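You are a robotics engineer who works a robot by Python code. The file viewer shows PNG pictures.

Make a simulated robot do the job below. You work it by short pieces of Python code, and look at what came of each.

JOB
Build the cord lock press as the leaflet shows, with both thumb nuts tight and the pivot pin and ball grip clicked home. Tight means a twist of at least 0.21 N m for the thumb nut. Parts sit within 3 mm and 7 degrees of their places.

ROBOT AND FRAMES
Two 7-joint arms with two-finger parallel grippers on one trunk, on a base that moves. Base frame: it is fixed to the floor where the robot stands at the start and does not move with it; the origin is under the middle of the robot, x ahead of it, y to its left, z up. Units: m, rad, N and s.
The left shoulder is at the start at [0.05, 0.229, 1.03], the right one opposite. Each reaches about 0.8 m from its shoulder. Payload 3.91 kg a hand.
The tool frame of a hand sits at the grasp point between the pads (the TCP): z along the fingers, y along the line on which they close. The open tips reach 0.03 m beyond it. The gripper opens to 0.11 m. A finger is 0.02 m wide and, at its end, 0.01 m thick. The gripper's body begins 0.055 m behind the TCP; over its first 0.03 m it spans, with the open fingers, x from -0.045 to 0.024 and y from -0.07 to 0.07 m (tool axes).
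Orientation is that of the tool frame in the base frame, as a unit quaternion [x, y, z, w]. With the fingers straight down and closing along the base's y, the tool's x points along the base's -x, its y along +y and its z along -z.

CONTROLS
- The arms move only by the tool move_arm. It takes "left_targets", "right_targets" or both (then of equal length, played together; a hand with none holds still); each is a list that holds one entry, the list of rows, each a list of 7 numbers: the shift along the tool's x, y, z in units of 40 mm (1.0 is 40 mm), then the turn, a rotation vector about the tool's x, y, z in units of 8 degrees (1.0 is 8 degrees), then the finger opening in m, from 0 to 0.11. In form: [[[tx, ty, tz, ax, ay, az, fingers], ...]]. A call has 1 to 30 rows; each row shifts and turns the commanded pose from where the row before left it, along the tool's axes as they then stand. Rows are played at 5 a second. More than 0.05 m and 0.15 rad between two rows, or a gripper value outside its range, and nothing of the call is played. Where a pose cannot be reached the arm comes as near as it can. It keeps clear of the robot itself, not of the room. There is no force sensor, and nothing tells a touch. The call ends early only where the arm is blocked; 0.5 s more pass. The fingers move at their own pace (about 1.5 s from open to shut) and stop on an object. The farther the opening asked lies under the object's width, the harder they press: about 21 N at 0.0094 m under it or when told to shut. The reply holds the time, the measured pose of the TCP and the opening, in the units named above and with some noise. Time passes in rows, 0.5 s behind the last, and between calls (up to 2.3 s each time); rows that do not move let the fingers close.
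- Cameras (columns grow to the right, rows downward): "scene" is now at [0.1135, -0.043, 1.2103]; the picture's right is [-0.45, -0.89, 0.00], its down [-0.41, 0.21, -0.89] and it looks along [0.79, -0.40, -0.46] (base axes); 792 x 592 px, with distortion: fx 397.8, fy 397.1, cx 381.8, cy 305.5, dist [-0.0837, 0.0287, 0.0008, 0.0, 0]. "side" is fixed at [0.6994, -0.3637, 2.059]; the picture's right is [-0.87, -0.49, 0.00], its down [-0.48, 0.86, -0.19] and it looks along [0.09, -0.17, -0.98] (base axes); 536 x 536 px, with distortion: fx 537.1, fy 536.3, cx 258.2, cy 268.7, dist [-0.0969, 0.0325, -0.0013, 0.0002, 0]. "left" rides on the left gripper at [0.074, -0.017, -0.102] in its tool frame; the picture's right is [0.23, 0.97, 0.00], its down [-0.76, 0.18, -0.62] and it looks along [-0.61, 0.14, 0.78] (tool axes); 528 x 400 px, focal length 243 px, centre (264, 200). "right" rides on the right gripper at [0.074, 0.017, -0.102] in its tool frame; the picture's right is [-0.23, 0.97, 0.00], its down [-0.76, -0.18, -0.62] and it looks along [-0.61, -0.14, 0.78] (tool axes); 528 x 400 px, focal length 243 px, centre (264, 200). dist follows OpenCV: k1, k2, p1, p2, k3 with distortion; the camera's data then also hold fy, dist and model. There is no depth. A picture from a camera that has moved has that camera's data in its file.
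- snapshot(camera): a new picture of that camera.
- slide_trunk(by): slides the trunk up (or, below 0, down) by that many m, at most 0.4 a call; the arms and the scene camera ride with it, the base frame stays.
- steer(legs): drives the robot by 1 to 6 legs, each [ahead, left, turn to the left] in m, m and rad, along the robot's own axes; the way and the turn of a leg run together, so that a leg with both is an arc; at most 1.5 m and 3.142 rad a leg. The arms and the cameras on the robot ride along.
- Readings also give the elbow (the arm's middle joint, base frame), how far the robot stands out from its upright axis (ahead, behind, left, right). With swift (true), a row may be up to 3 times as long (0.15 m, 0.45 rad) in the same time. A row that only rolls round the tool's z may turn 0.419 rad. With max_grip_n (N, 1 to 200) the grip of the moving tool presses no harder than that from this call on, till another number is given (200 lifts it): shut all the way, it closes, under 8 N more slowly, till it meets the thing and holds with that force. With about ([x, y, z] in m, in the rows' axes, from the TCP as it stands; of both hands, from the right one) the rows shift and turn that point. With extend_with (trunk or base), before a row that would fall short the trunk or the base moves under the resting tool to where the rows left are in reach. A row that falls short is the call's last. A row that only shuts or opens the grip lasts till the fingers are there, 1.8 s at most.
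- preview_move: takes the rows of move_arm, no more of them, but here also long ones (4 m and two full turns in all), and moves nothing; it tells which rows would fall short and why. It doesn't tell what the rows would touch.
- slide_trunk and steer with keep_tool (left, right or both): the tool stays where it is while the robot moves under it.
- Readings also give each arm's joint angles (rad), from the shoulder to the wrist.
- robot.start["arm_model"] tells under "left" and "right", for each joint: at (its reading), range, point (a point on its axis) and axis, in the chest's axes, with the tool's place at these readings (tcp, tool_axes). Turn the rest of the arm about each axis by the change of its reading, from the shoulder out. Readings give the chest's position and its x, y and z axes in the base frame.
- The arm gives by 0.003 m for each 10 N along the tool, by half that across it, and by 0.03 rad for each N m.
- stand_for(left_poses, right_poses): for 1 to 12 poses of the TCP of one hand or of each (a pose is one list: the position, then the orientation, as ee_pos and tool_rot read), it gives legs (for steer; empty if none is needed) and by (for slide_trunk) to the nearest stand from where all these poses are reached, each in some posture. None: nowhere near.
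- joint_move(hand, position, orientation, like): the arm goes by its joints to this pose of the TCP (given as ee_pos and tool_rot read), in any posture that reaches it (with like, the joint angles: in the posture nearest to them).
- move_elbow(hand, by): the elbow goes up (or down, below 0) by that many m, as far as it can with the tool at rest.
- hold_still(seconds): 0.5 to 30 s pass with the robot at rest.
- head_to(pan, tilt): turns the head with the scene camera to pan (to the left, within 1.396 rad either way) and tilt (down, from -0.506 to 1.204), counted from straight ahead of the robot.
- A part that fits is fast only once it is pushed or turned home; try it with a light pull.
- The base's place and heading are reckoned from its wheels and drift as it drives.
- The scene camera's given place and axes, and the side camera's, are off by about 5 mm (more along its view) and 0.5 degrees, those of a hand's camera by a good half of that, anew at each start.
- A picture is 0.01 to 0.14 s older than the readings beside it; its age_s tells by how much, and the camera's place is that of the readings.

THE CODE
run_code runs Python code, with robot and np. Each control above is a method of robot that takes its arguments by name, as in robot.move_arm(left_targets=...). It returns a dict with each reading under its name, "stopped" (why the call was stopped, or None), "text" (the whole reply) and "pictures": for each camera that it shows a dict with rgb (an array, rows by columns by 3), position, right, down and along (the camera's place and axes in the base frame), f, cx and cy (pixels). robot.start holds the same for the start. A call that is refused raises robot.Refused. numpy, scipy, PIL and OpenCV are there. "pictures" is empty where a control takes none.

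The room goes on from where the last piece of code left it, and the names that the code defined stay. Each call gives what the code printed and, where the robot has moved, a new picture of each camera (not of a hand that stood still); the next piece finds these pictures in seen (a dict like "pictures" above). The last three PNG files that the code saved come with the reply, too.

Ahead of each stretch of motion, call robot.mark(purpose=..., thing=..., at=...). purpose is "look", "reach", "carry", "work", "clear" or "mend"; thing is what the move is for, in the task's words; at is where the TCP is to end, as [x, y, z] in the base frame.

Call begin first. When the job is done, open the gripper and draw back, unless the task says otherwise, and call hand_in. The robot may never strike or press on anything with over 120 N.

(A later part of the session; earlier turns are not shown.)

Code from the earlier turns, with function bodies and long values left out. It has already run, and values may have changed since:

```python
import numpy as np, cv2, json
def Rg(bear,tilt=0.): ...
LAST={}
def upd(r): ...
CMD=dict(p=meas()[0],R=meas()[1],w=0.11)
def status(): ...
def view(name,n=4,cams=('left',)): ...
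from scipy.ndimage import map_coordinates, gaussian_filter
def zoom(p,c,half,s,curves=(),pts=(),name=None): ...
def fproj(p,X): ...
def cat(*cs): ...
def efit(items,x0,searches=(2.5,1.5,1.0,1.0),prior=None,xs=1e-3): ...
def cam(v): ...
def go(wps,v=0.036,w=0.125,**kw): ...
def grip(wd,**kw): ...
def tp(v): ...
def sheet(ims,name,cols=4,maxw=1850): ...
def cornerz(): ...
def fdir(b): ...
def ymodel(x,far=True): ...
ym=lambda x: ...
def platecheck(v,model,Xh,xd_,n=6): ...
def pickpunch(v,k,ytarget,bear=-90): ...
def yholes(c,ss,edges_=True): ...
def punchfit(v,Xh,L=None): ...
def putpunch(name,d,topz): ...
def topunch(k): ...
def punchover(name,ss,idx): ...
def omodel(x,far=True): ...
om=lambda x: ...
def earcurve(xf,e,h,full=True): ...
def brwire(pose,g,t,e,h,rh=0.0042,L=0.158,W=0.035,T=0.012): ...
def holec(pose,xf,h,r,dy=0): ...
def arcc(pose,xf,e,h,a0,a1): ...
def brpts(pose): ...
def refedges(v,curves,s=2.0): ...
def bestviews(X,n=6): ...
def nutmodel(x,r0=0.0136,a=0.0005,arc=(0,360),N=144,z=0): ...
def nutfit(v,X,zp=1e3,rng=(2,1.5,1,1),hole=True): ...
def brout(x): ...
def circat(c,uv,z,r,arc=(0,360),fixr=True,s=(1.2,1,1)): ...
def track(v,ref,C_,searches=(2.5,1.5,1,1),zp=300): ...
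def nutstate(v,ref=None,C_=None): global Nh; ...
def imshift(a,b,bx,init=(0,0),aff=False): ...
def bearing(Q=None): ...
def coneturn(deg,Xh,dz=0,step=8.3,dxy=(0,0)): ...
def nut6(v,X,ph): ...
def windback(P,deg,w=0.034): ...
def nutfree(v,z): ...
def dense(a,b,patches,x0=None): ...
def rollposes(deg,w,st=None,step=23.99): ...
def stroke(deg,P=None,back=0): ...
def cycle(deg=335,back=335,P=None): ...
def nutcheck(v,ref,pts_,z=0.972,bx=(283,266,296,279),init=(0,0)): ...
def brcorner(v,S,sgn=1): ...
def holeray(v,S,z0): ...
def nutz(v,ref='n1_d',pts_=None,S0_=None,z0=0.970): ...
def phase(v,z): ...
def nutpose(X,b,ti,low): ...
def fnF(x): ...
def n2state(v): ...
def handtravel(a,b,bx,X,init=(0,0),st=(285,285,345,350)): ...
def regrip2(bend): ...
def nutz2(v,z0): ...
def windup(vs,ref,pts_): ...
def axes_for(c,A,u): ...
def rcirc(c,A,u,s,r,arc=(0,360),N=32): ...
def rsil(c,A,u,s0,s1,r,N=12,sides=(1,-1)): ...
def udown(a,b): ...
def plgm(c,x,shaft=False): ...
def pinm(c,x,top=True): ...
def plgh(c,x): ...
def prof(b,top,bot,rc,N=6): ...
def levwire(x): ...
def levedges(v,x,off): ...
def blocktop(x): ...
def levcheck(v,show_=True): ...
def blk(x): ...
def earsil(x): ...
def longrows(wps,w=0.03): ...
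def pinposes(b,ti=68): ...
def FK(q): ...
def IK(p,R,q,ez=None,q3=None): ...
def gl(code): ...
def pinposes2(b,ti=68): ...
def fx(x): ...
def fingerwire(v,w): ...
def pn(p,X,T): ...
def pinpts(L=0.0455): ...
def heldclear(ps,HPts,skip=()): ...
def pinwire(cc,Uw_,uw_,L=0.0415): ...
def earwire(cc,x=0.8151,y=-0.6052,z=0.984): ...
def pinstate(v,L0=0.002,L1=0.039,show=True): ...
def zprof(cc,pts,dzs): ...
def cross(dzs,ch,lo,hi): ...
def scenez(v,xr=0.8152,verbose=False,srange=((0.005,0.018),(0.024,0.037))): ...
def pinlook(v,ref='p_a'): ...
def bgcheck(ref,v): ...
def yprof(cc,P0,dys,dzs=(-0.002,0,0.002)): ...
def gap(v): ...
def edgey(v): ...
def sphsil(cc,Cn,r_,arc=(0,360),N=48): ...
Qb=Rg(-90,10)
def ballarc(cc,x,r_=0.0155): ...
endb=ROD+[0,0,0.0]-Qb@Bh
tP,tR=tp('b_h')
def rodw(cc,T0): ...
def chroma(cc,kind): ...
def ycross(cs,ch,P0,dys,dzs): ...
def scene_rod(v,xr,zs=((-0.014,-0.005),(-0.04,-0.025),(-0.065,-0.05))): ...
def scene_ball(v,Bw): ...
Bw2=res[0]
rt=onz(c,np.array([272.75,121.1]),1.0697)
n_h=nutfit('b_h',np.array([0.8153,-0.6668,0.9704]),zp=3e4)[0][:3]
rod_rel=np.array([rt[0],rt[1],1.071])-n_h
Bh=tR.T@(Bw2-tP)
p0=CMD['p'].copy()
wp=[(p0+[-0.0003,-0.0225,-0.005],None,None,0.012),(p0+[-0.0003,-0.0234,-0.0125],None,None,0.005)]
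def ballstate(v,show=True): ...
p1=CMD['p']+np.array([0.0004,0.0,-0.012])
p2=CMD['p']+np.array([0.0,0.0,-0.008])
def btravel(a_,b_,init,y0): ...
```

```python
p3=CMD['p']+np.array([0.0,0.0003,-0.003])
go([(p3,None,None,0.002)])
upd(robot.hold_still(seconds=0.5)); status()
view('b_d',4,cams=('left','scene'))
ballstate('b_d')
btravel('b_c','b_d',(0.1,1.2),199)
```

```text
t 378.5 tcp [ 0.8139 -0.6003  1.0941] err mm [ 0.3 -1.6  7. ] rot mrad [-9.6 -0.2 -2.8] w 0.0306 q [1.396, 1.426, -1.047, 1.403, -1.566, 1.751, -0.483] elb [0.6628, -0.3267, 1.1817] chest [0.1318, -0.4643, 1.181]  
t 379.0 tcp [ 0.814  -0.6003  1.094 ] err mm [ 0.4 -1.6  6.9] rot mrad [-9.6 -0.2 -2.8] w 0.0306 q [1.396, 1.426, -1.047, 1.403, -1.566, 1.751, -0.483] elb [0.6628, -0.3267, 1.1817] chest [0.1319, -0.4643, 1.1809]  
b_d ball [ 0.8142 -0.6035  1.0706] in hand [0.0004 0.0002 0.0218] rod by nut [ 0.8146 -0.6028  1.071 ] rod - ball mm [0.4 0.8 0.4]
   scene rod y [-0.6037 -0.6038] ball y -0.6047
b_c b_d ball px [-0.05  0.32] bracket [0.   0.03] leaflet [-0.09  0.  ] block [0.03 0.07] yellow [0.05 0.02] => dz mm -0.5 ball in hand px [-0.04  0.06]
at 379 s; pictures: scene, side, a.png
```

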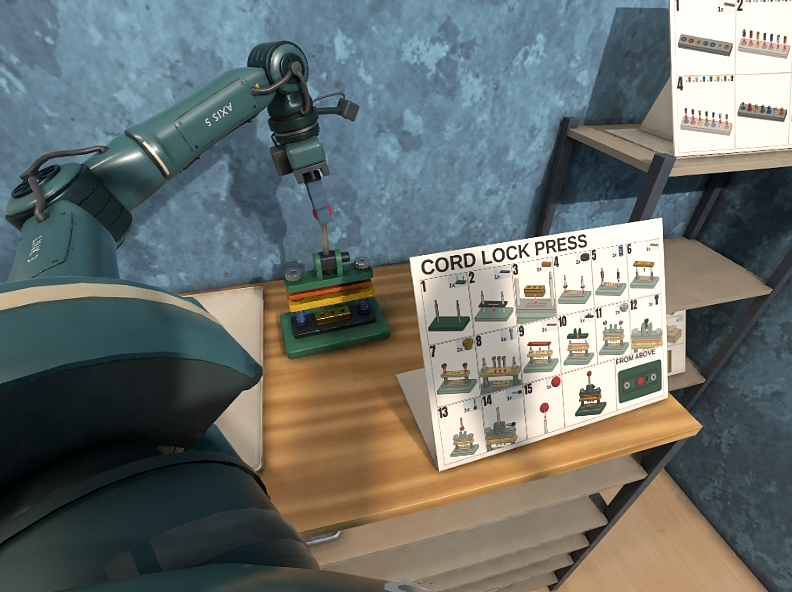

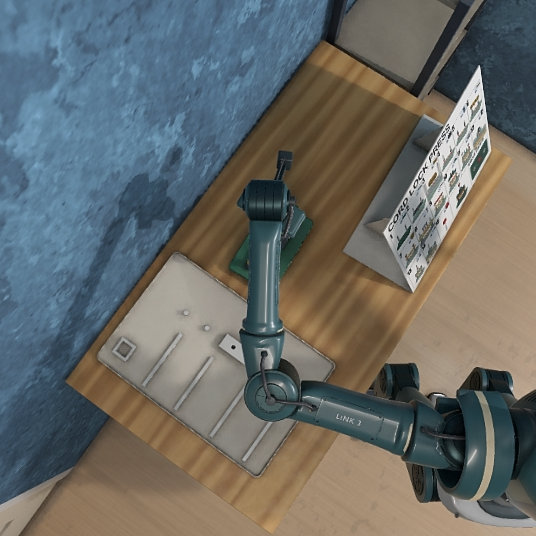

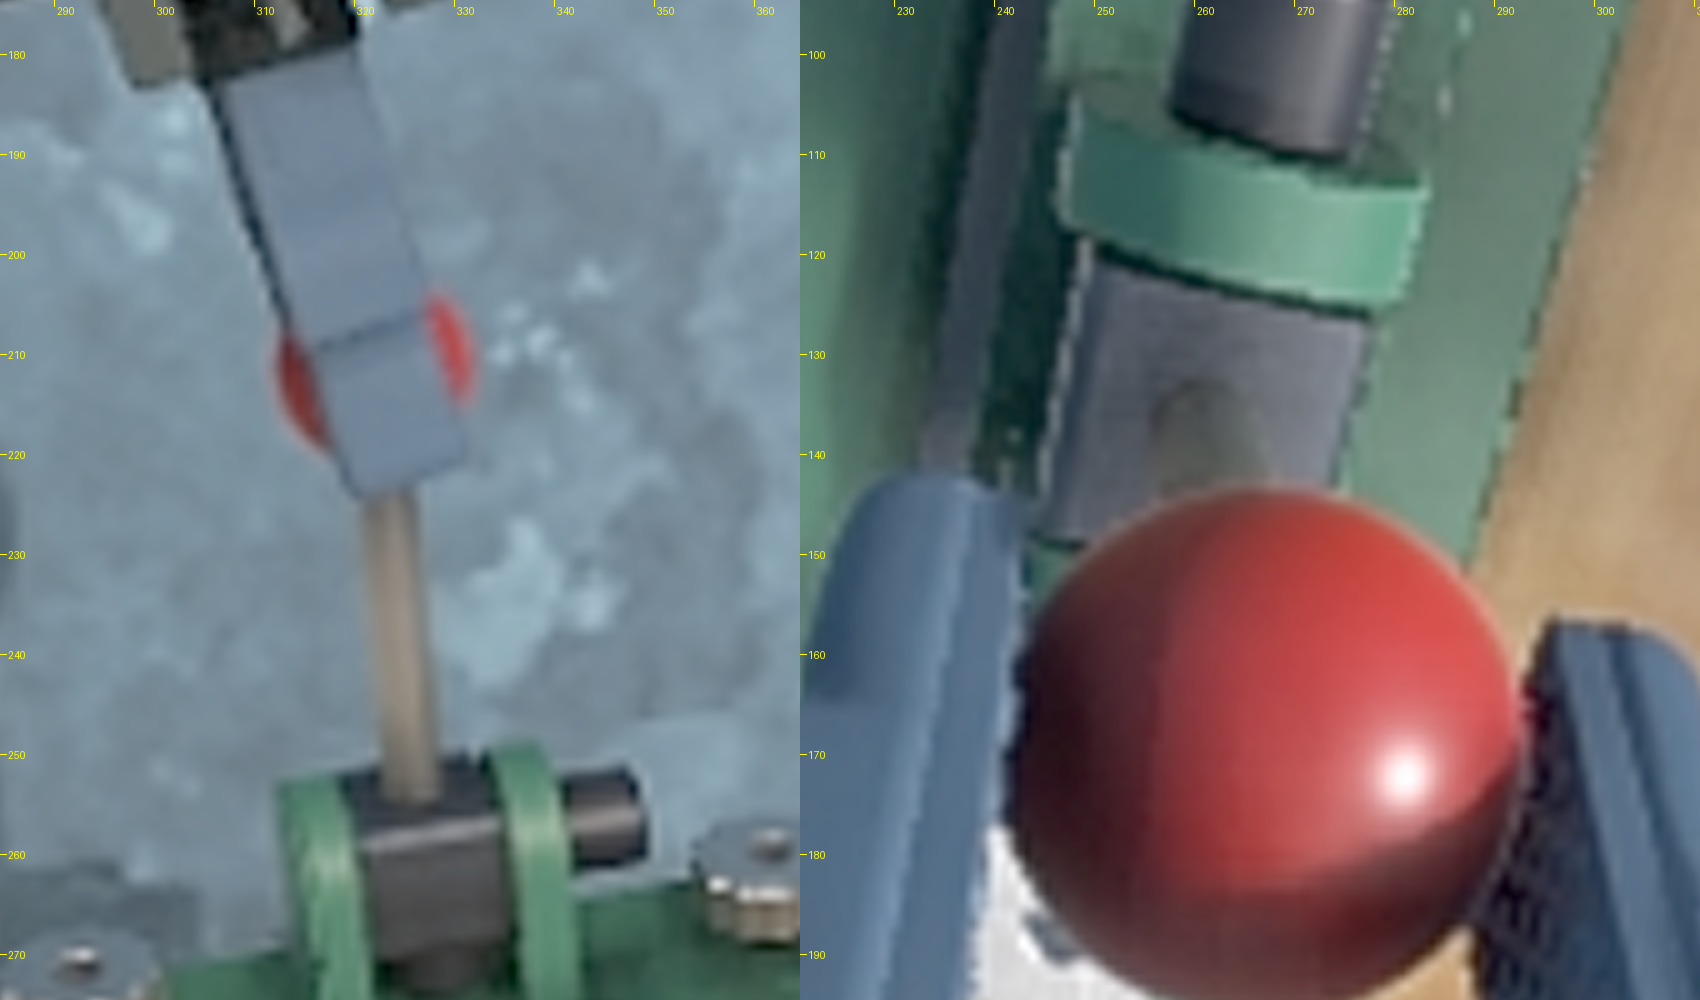

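```python
p4=CMD['p']+np.array([0.0,0.0002,-0.003])
go([(p4,None,None,0.002)])
upd(robot.hold_still(seconds=0.5)); status()
view('b_e',4,cams=('left','scene'))
ballstate('b_e')
btravel('b_d','b_e',(0.1,1.2),199)
```

```text
t 380.0 tcp [ 0.8135 -0.6001  1.094 ] err mm [-0.1 -1.6  9.9] rot mrad [-16.6  -1.4   0.1] w 0.0306 q [1.393, 1.431, -1.047, 1.408, -1.564, 1.742, -0.483] elb [0.6629, -0.3253, 1.1813] chest [0.1318, -0.4636, 1.1825]  
t 380.5 tcp [ 0.8147 -0.5991  1.0944] err mm [ 1.1 -0.6 10.3] rot mrad [-16.6  -4.5  -2.4] w 0.0306 q [1.393, 1.431, -1.045, 1.41, -1.564, 1.742, -0.483] elb [0.6629, -0.3253, 1.1813] chest [0.1317, -0.4636, 1.1825]  
b_e ball [ 0.8144 -0.6038  1.0693] in hand [0.0004 0.0002 0.0218] rod by nut [ 0.8154 -0.6031  1.071 ] rod - ball mm [1.  0.6 1.7]
   scene rod y [-0.6038 -0.6039] ball y -0.605
b_d b_e ball px [0.06 0.45] bracket [0.05 0.18] leaflet [-0.14  0.02] block [0.05 0.1 ] yellow [0.05 0.09] => dz mm -0.5 ball in hand px [-0.01  0.05]
at 381 s; pictures: scene, side, a.png
```

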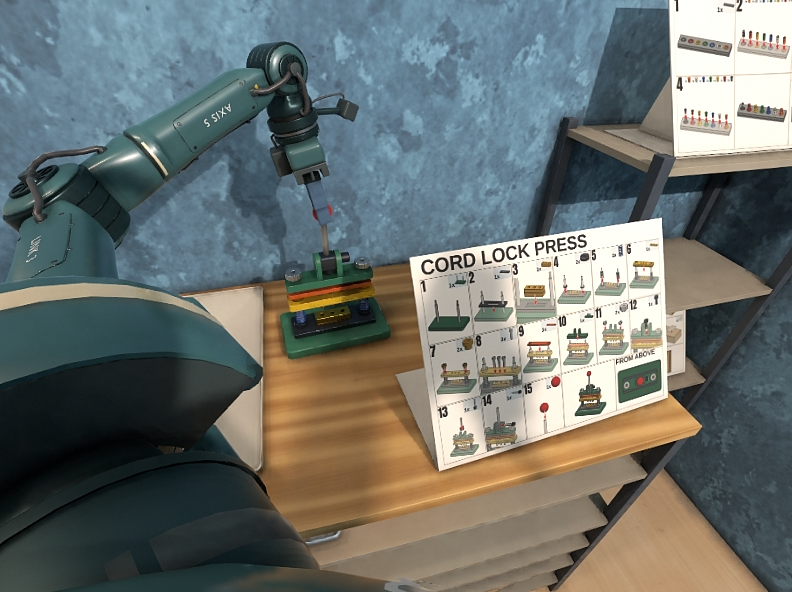

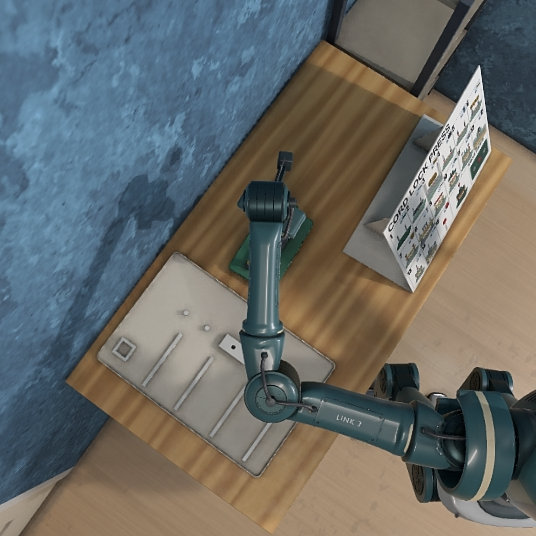

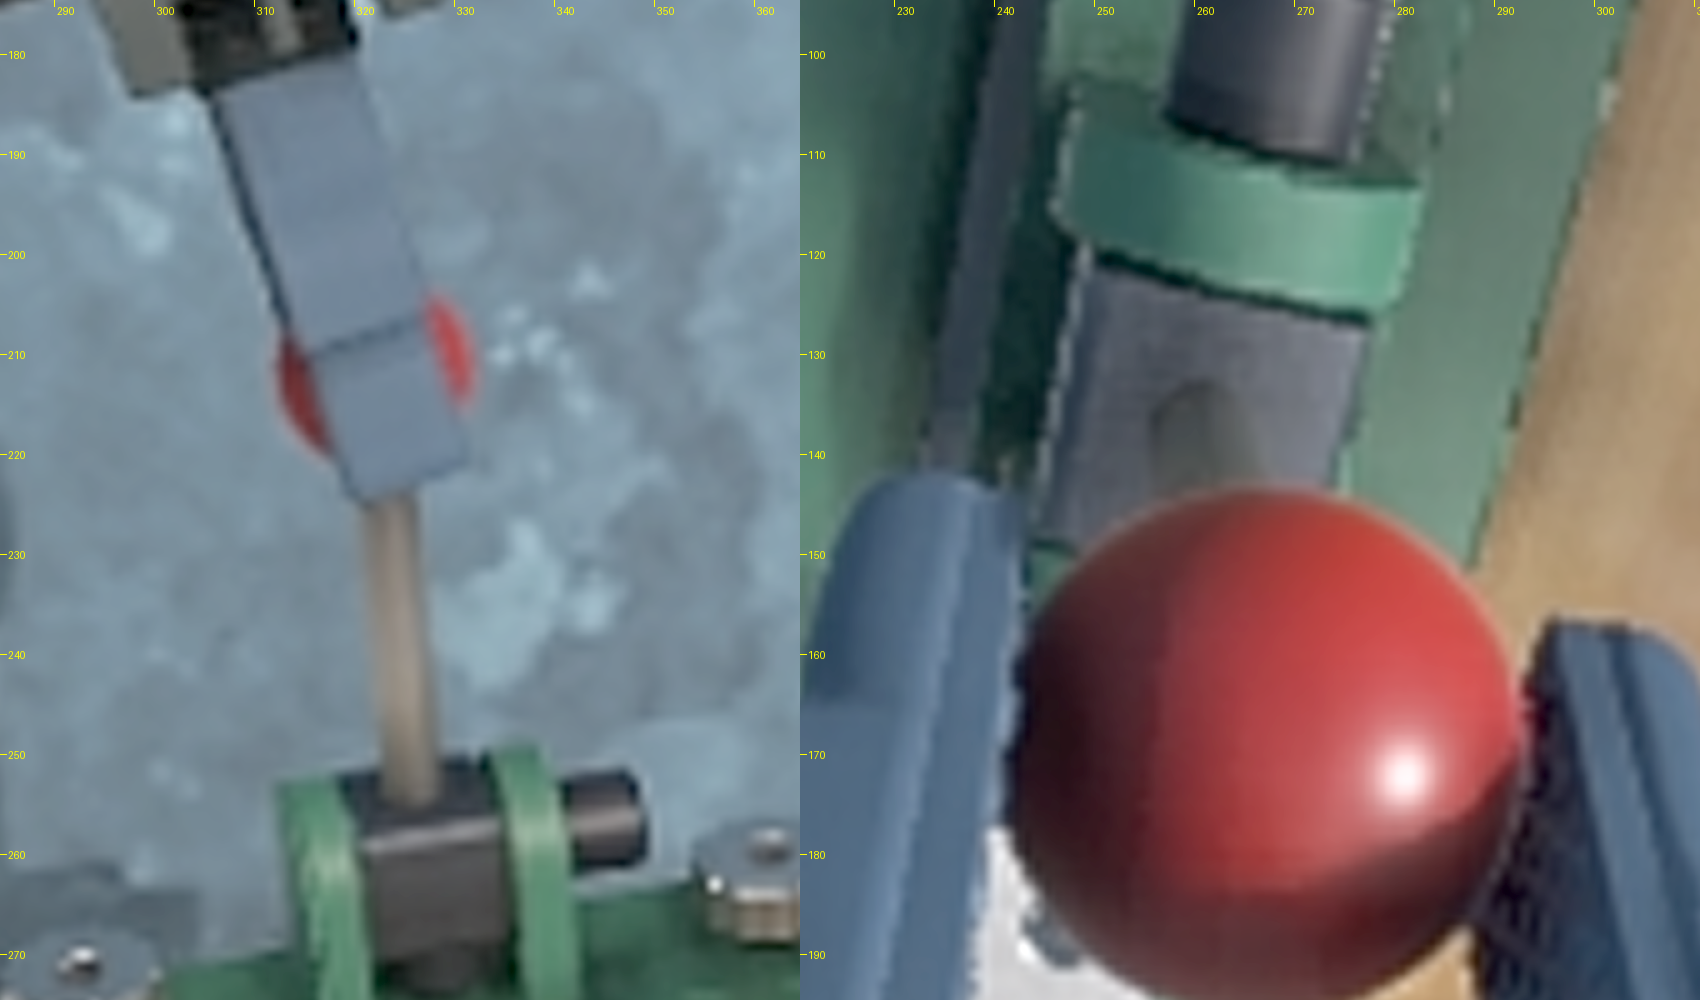

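```python
p5=CMD['p']+np.array([0.0,0.0002,-0.0035])
go([(p5,None,None,0.002)])
upd(robot.hold_still(seconds=0.5)); status()
view('b_f',4,cams=('left','scene'))
ballstate('b_f')
btravel('b_e','b_f',(0.1,1.2),199)
```

```text
t 381.6 tcp [ 0.8143 -0.599   1.094 ] err mm [ 0.7 -0.7 13.4] rot mrad [-22.3  -4.5  -2.4] w 0.0308 q [1.388, 1.436, -1.045, 1.414, -1.559, 1.731, -0.482] elb [0.6597, -0.3265, 1.1815] chest [0.1313, -0.4636, 1.1825]  
t 382.1 tcp [ 0.8133 -0.6008  1.0939] err mm [-0.3 -2.5 13.3] rot mrad [-22.3  -4.5  -2.4] w 0.0308 q [1.388, 1.438, -1.045, 1.414, -1.559, 1.731, -0.483] elb [0.6607, -0.3215, 1.1809] chest [0.1313, -0.4636, 1.1825]  
b_f ball [ 0.8132 -0.6041  1.0677] in hand [0.0003 0.0003 0.0218] rod by nut [ 0.8147 -0.6036  1.071 ] rod - ball mm [1.6 0.5 3.3]
   scene rod y [-0.6036 -0.6037] ball y -0.6051
b_e b_f ball px [0.03 0.64] bracket [0.02 0.04] leaflet [-0.14  0.  ] block [0.01 0.13] yellow [0.04 0.06] => dz mm -1.0 ball in hand px [-0.04  0.37]
at 382 s; pictures: scene, side, a.png
```

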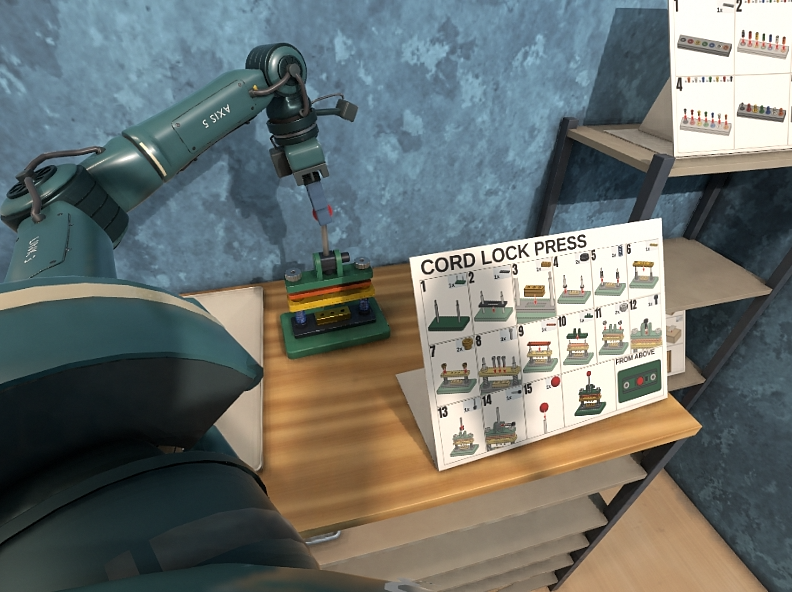

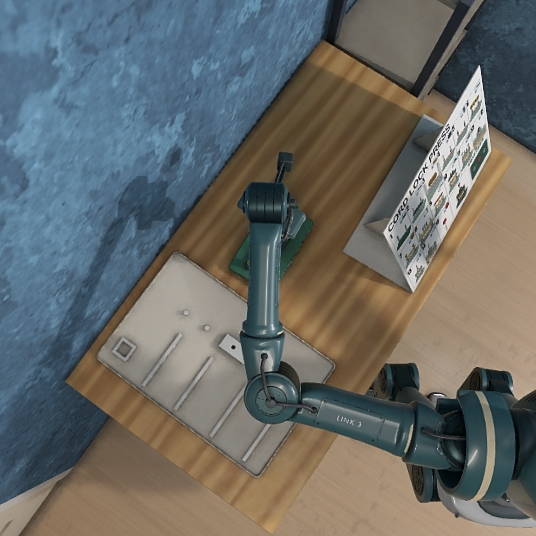

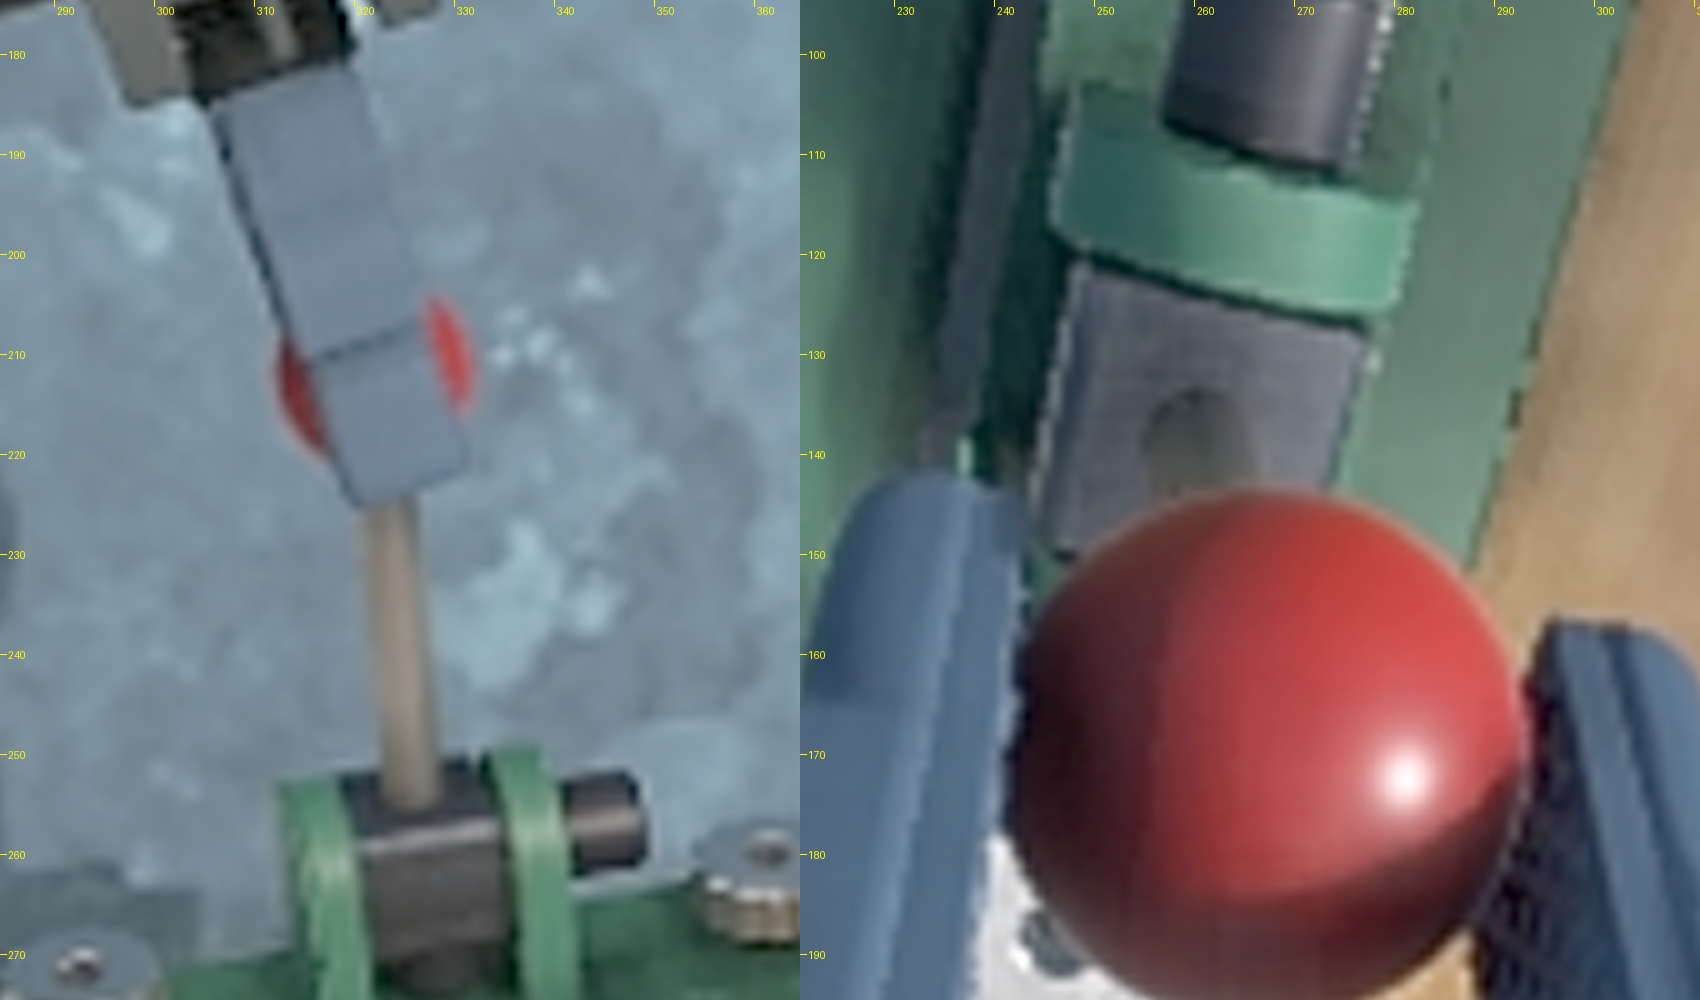

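```python
p6=CMD['p']+np.array([0.0,-0.0005,0.0151+0.0045])
robot.mark(purpose='work',thing='ball grip',at=[float(a) for a in p6])
go([(p6,None,None,0.005)])
upd(robot.hold_still(seconds=0.5)); status()
view('b_p',4,cams=('left','scene'))
ballstate('b_p')
btravel('b_f','b_p',(-0.3,-2.0),199)
btravel('b_b','b_p',(0.0,0.3),198)
```

```text
t 383.7 tcp [ 0.8149 -0.6015  1.0954] err mm [ 1.3 -2.7 -4.8] rot mrad [ 4.6  5.5 -1.9] w 0.0308 q [1.403, 1.412, -1.038, 1.393, -1.578, 1.78, -0.48] elb [0.6612, -0.3323, 1.1815] chest [0.1341, -0.4637, 1.1812]  
t 384.2 tcp [ 0.816  -0.6013  1.0997] err mm [ 2.4 -2.5 -0.5] rot mrad [-1.   2.9  1.2] w 0.0308 q [1.408, 1.412, -1.035, 1.393, -1.578, 1.782, -0.482] elb [0.6612, -0.3316, 1.1785] chest [0.1334, -0.4639, 1.1825]  
b_p ball [ 0.8148 -0.6044  1.0784] in hand [0.0002 0.0002 0.0216] rod by nut [ 0.8144 -0.6034  1.071 ] rod - ball mm [-0.3  1.  -7.4]
   scene rod y [-0.6038 -0.6039] ball y -0.6048
b_f b_p ball px [-0.07 -4.24] bracket [-0.18 -0.18] leaflet [0.61 0.02] block [-0.14 -0.44] yellow [-0.07 -0.15] => dz mm 7.0 ball in hand px [ 0.27 -0.35]
b_b b_p ball px [ 0.53 -0.96] bracket [0.01 0.15] leaflet [-0.15  0.1 ] block [0.05 0.09] yellow [0.07 0.11] => dz mm 1.9 ball in hand px [0.07 0.35]
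at 384 s; pictures: scene, left, side, a.png
```

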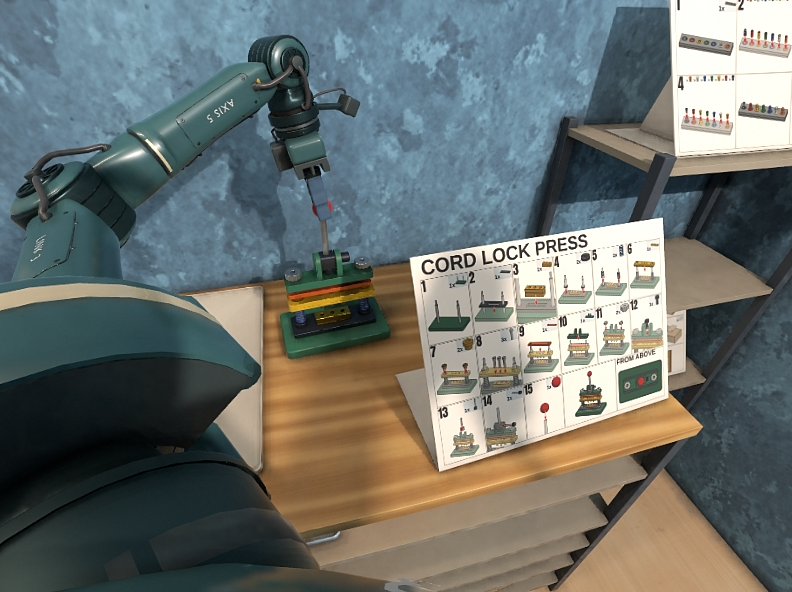

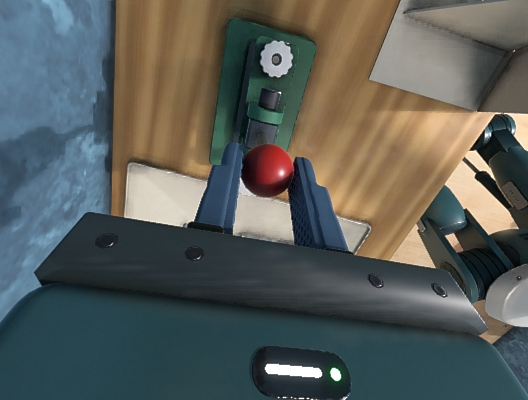

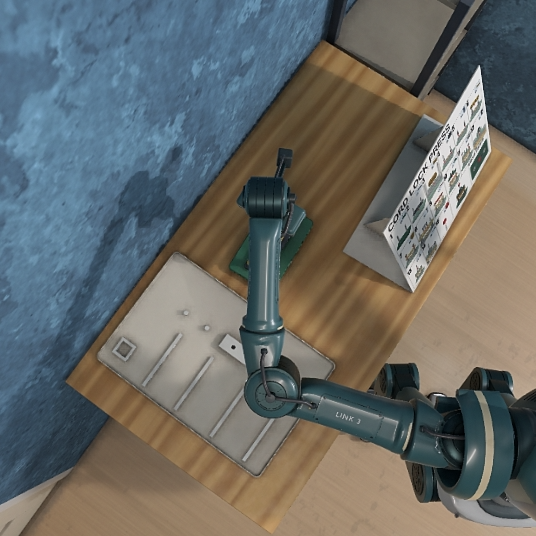

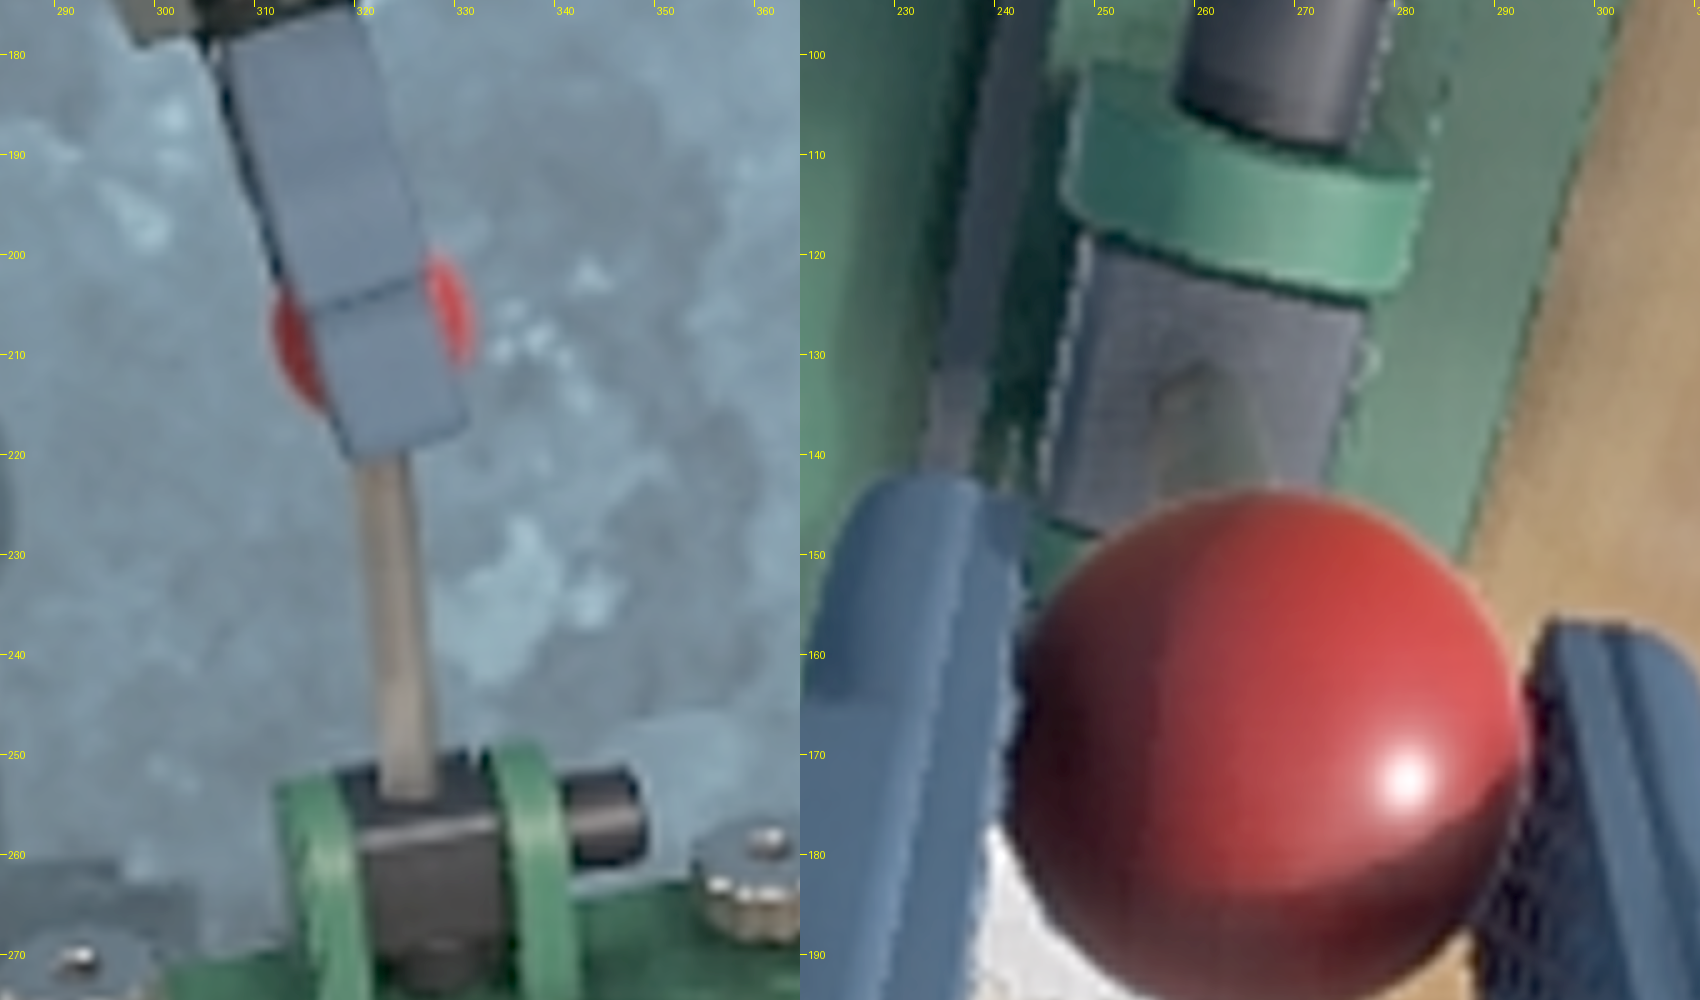

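```python
tPb,tRb=tp('b_b'); offb=tPb-p1; print('free offset',offb)
BC=np.array([0.8142,-0.6036,1.0737]); Qv=Rg(-90,0)
p7=p1+np.array([0,0,-0.0026])
top=BC+[0,0,0.0156+0.03]
hv=top+[0,0,0.004]-offb
print(p7,hv)
print(robot.preview_move(left_targets=[longrows([(p7,Qb),(p7+[0,-0.001,0.012],Rg(-90,7)),(hv,Qv),(hv-[0,0,0.03],Qv)],w=0.0)])['text'])
q=np.array(LAST['left_joint angles']); CP=np.array(LAST['chest position'])
for q3 in [-1.03,-1.2,-1.4]:
    q,cst=IK(hv,Qv,q,q3=q3); print(np.round(q,2))
```

```text
free offset [ 0.0008 -0.0004 -0.0013]
[ 0.8136 -0.599   1.0955] [ 0.8134 -0.6032  1.1246]
every row is in reach
[ 1.51  1.28 -1.03  1.29 -1.73  2.02 -0.49]
[ 1.63  1.29 -1.2   1.29 -1.68  1.99 -0.48]
[ 1.78  1.3  -1.4   1.29 -1.62  1.94 -0.48]
at 384 s; pictures: scene, side
```

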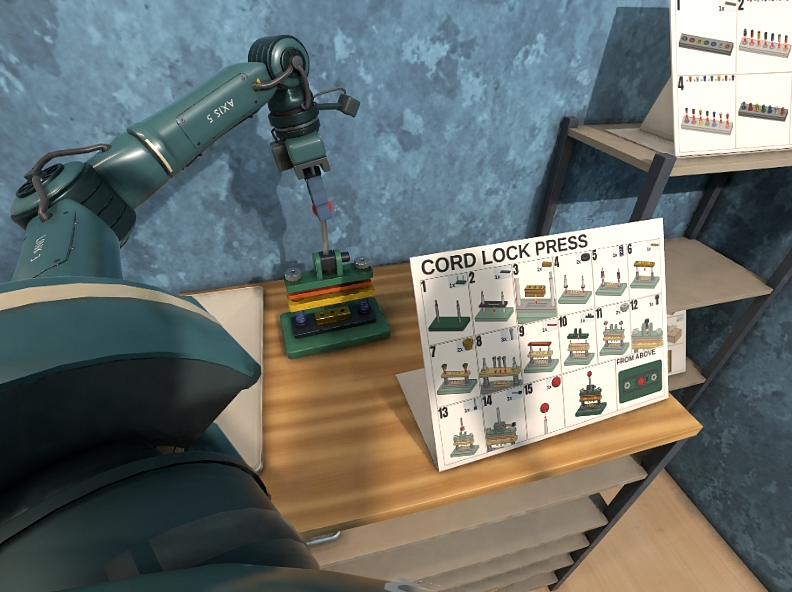

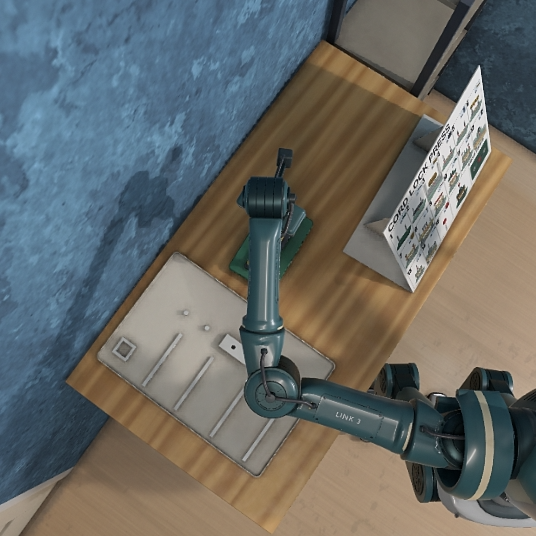

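```python
Qv=Rg(-90,2)
ctc=BC+0.0156*(-Qv[:,2])          # where the fingertips will meet the ball
top=ctc-Qv[:,2]*0.03
hv=top+[0,0,0.005]-offb
robot.mark(purpose='carry',thing='ball grip',at=[float(a) for a in p7])
go([(p7,None,None,0.003)])
robot.mark(purpose='reach',thing='ball grip',at=[float(a) for a in top])
grip(0.040)
go([(hv,Qv,None,0.012)])
view('b_q0',2,cams=('left','scene'))
tP,tR=tp('b_q0'); print('tips z',(tP+tR[:,2]*0.03))
assert (tP+tR[:,2]*0.03)[2]>1.0915
grip(0.0)
upd(robot.hold_still(seconds=0.5)); status()
view('b_q',4,cams=('left','scene'))
c=cam('b_q'); cs=cam('b_q_scene'); cs['gam']=0.7; c['gam']=0.7
tP,tR=tp('b_q'); Fw_w=tP+fingerwire('b_q',0.0)@tR.T
sheet([zoom(cs,(325,222),(40,50),10,pts=np.vstack([fproj(cs,sphsil(cs,BC,0.0156)[0]),fproj(cs,Fw_w)])),zoom(c,(266,150),(45,50),10,pts=fproj(c,sphsil(c,BC,0.0156)[0]))],'a.png',cols=2)
```

```text
t 385.0 tcp [ 0.8138 -0.6003  1.0957] err mm [ 0.2 -1.3  0.2] rot mrad [0.4 4.3 1. ] w 0.0308 q [1.398, 1.419, -1.038, 1.4, -1.574, 1.768, -0.48] elb [0.6623, -0.3298, 1.1801] chest [0.1332, -0.4638, 1.1825]  
t 385.6 tcp [ 0.8147 -0.6001  1.0934] err mm [ 1.1 -1.1 -2.1] rot mrad [ 0.4  4.1 -1.8] w 0.0396 q [1.393, 1.421, -1.042, 1.403, -1.571, 1.761, -0.48] elb [0.664, -0.3304, 1.1819] chest [0.1334, -0.4639, 1.1824]  
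t 387.2 tcp [ 0.8147 -0.603   1.1248] err mm [ 1.3 -1.4 -0.8] rot mrad [ 3.8 -0.  -1.4] w 0.0396 q [1.496, 1.3, -1.035, 1.312, -1.703, 1.984, -0.482] elb [0.6683, -0.368, 1.1886] chest [0.1342, -0.4646, 1.186]  
tips z [ 0.8142 -0.6031  1.0948]
t 388.2 tcp [ 0.8147 -0.6032  1.1247] err mm [ 1.3 -1.6 -0.9] rot mrad [ 3.8 -0.  -1.4] w 0.0002 q [1.496, 1.299, -1.035, 1.312, -1.703, 1.984, -0.482] elb [0.6683, -0.368, 1.1886] chest [0.1342, -0.4646, 1.186]  
t 388.7 tcp [ 0.8147 -0.6031  1.1247] err mm [ 1.3 -1.5 -0.9] rot mrad [ 3.8 -0.  -1.4] w 0.0002 q [1.496, 1.299, -1.035, 1.312, -1.703, 1.984, -0.482] elb [0.6683, -0.368, 1.1886] chest [0.1342, -0.4646, 1.186]
at 389 s; pictures: scene, left, side, a.png
```

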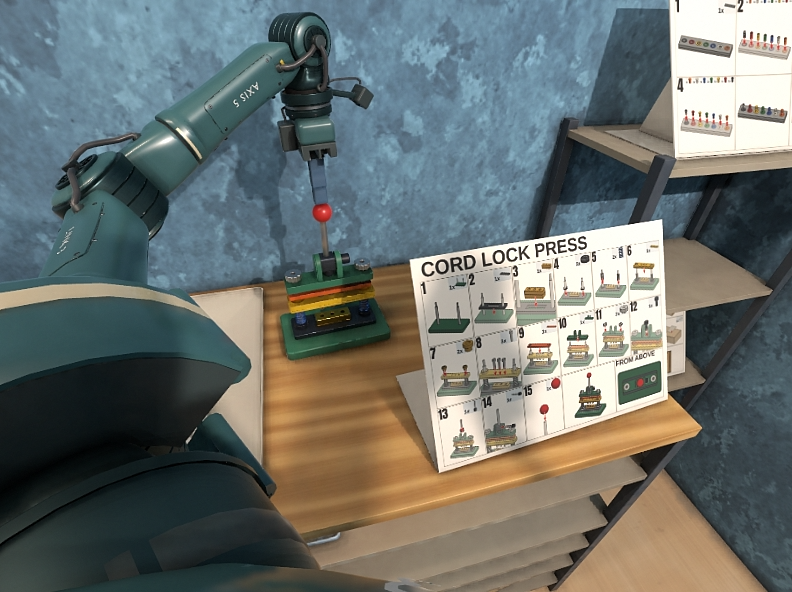

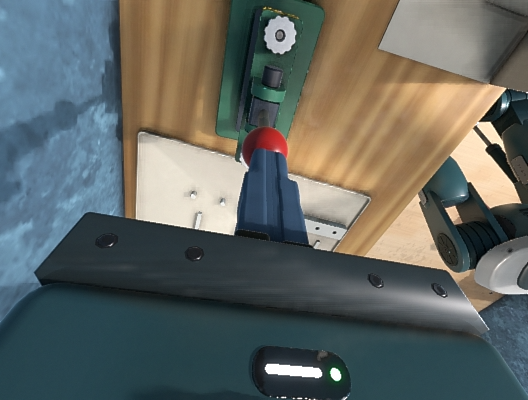

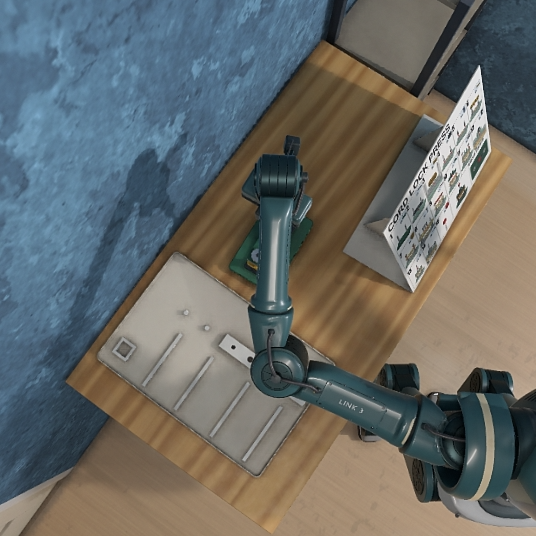

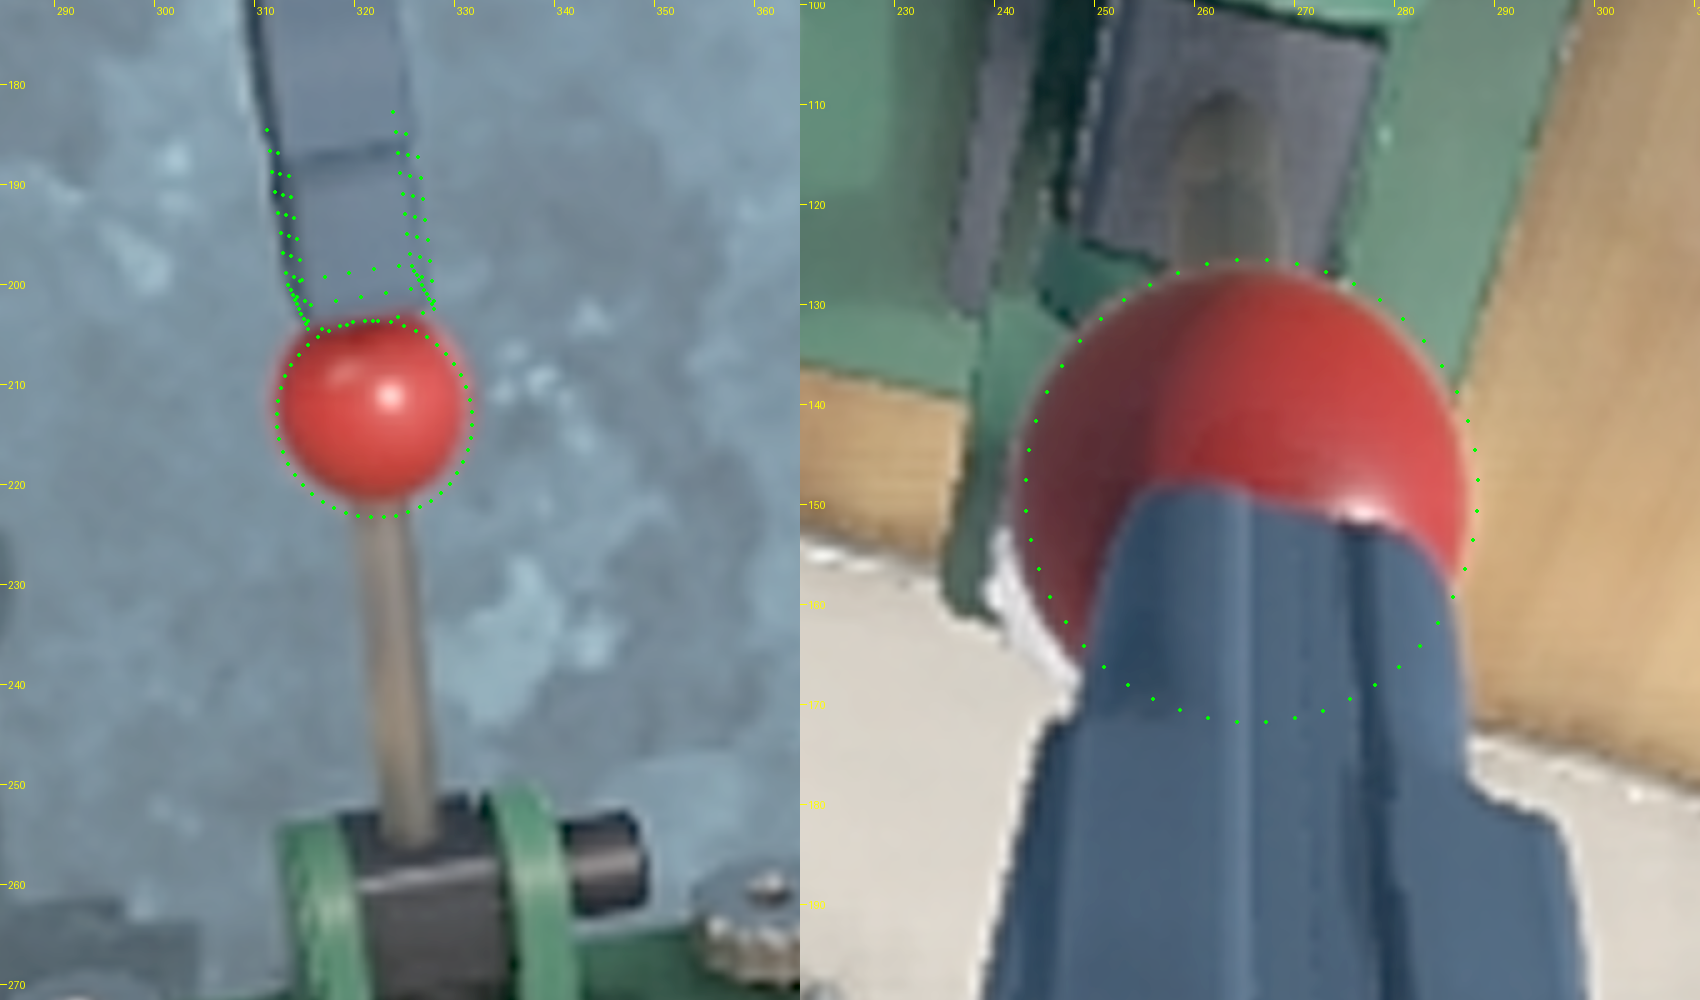

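```python
pq=CMD['p'].copy()
p8=pq+np.array([0.0006,0.0003,-0.005-0.020])
robot.mark(purpose='work',thing='ball grip',at=[float(a) for a in top-[0,0,0.004]])
go([(p8,None,None,0.004)])
upd(robot.hold_still(seconds=0.5)); status()
view('b_r',4,cams=('left','scene'))
def bheight(v,ref='b_q',init=1.5):
    cs=cam(v+'_scene'); ch=chroma(cs,'rg')
    def cen(cc):
        ch=chroma(cc,'rg'); w_=np.clip(ch[195:235,305:340]-35,0,40); yy,xx=np.mgrid[195:235,305:340]
        # lower rim of the red patch, in the middle columns
        xs_=(w_*xx).sum()/w_.sum(); ys=np.arange(210,234,0.1)
        pr=np.mean([map_coordinates(ch,[ys,np.full_like(ys,xs_+d)],order=3) for d in (-3,-2,-1,0,1,2,3)],0); k=np.argmax(pr)
        return xs_,cross(ys[k:],pr[k:],pr[k],pr[-10:].mean())[0]
    a=cen(cam(ref+'_scene')); b=cen(cs)
    bl=imshift(ref+'_scene',v+'_scene',(319,250,335,274),init=(0.05,0.2))[0]; br=imshift(ref+'_scene',v+'_scene',(284,268,312,294),init=(0.05,0.1))[0]
    print(v,'ball dx px %.2f, rim dy px %.2f'%(b[0]-a[0],b[1]-a[1]),'block',np.round(bl,2),'bracket',np.round(br,2),'=> ball against block %.1f mm'%(-(b[1]-a[1]-bl[1])/0.59))
    tP,tR=tp(v); print('   joint give mm',np.round((tP-CMD['p']-offb)*1e3,1))
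    c=cam(v); cs['gam']=0.7; c['gam']=0.7
    sheet([zoom(cs,(325,230),(40,50),10),zoom(c,(266,150),(45,50),10)],'a.png',cols=2)
bheight('b_r')
```

```text
t 390.6 tcp [ 0.8112 -0.6033  1.1196] err mm [-2.8 -2.  19. ] rot mrad [-17.4 -15.6   0.3] w 0.0002 q [1.468, 1.321, -1.03, 1.335, -1.691, 1.941, -0.478] elb [0.6672, -0.3567, 1.1866] chest [0.128, -0.463, 1.1856]  
t 391.1 tcp [ 0.8111 -0.6034  1.1196] err mm [-2.9 -2.1 19. ] rot mrad [-17.4 -15.6   0.3] w 0.0002 q [1.468, 1.321, -1.03, 1.337, -1.691, 1.941, -0.478] elb [0.6672, -0.3567, 1.1866] chest [0.128, -0.463, 1.1854]  
b_r ball dx px 0.37, rim dy px 2.21 block [0.15 0.82] bracket [0.26 0.39] => ball against block -2.4 mm
   joint give mm [-2.4 -0.8 14.2]
at 391 s; pictures: scene, right, left, side, a.png
```

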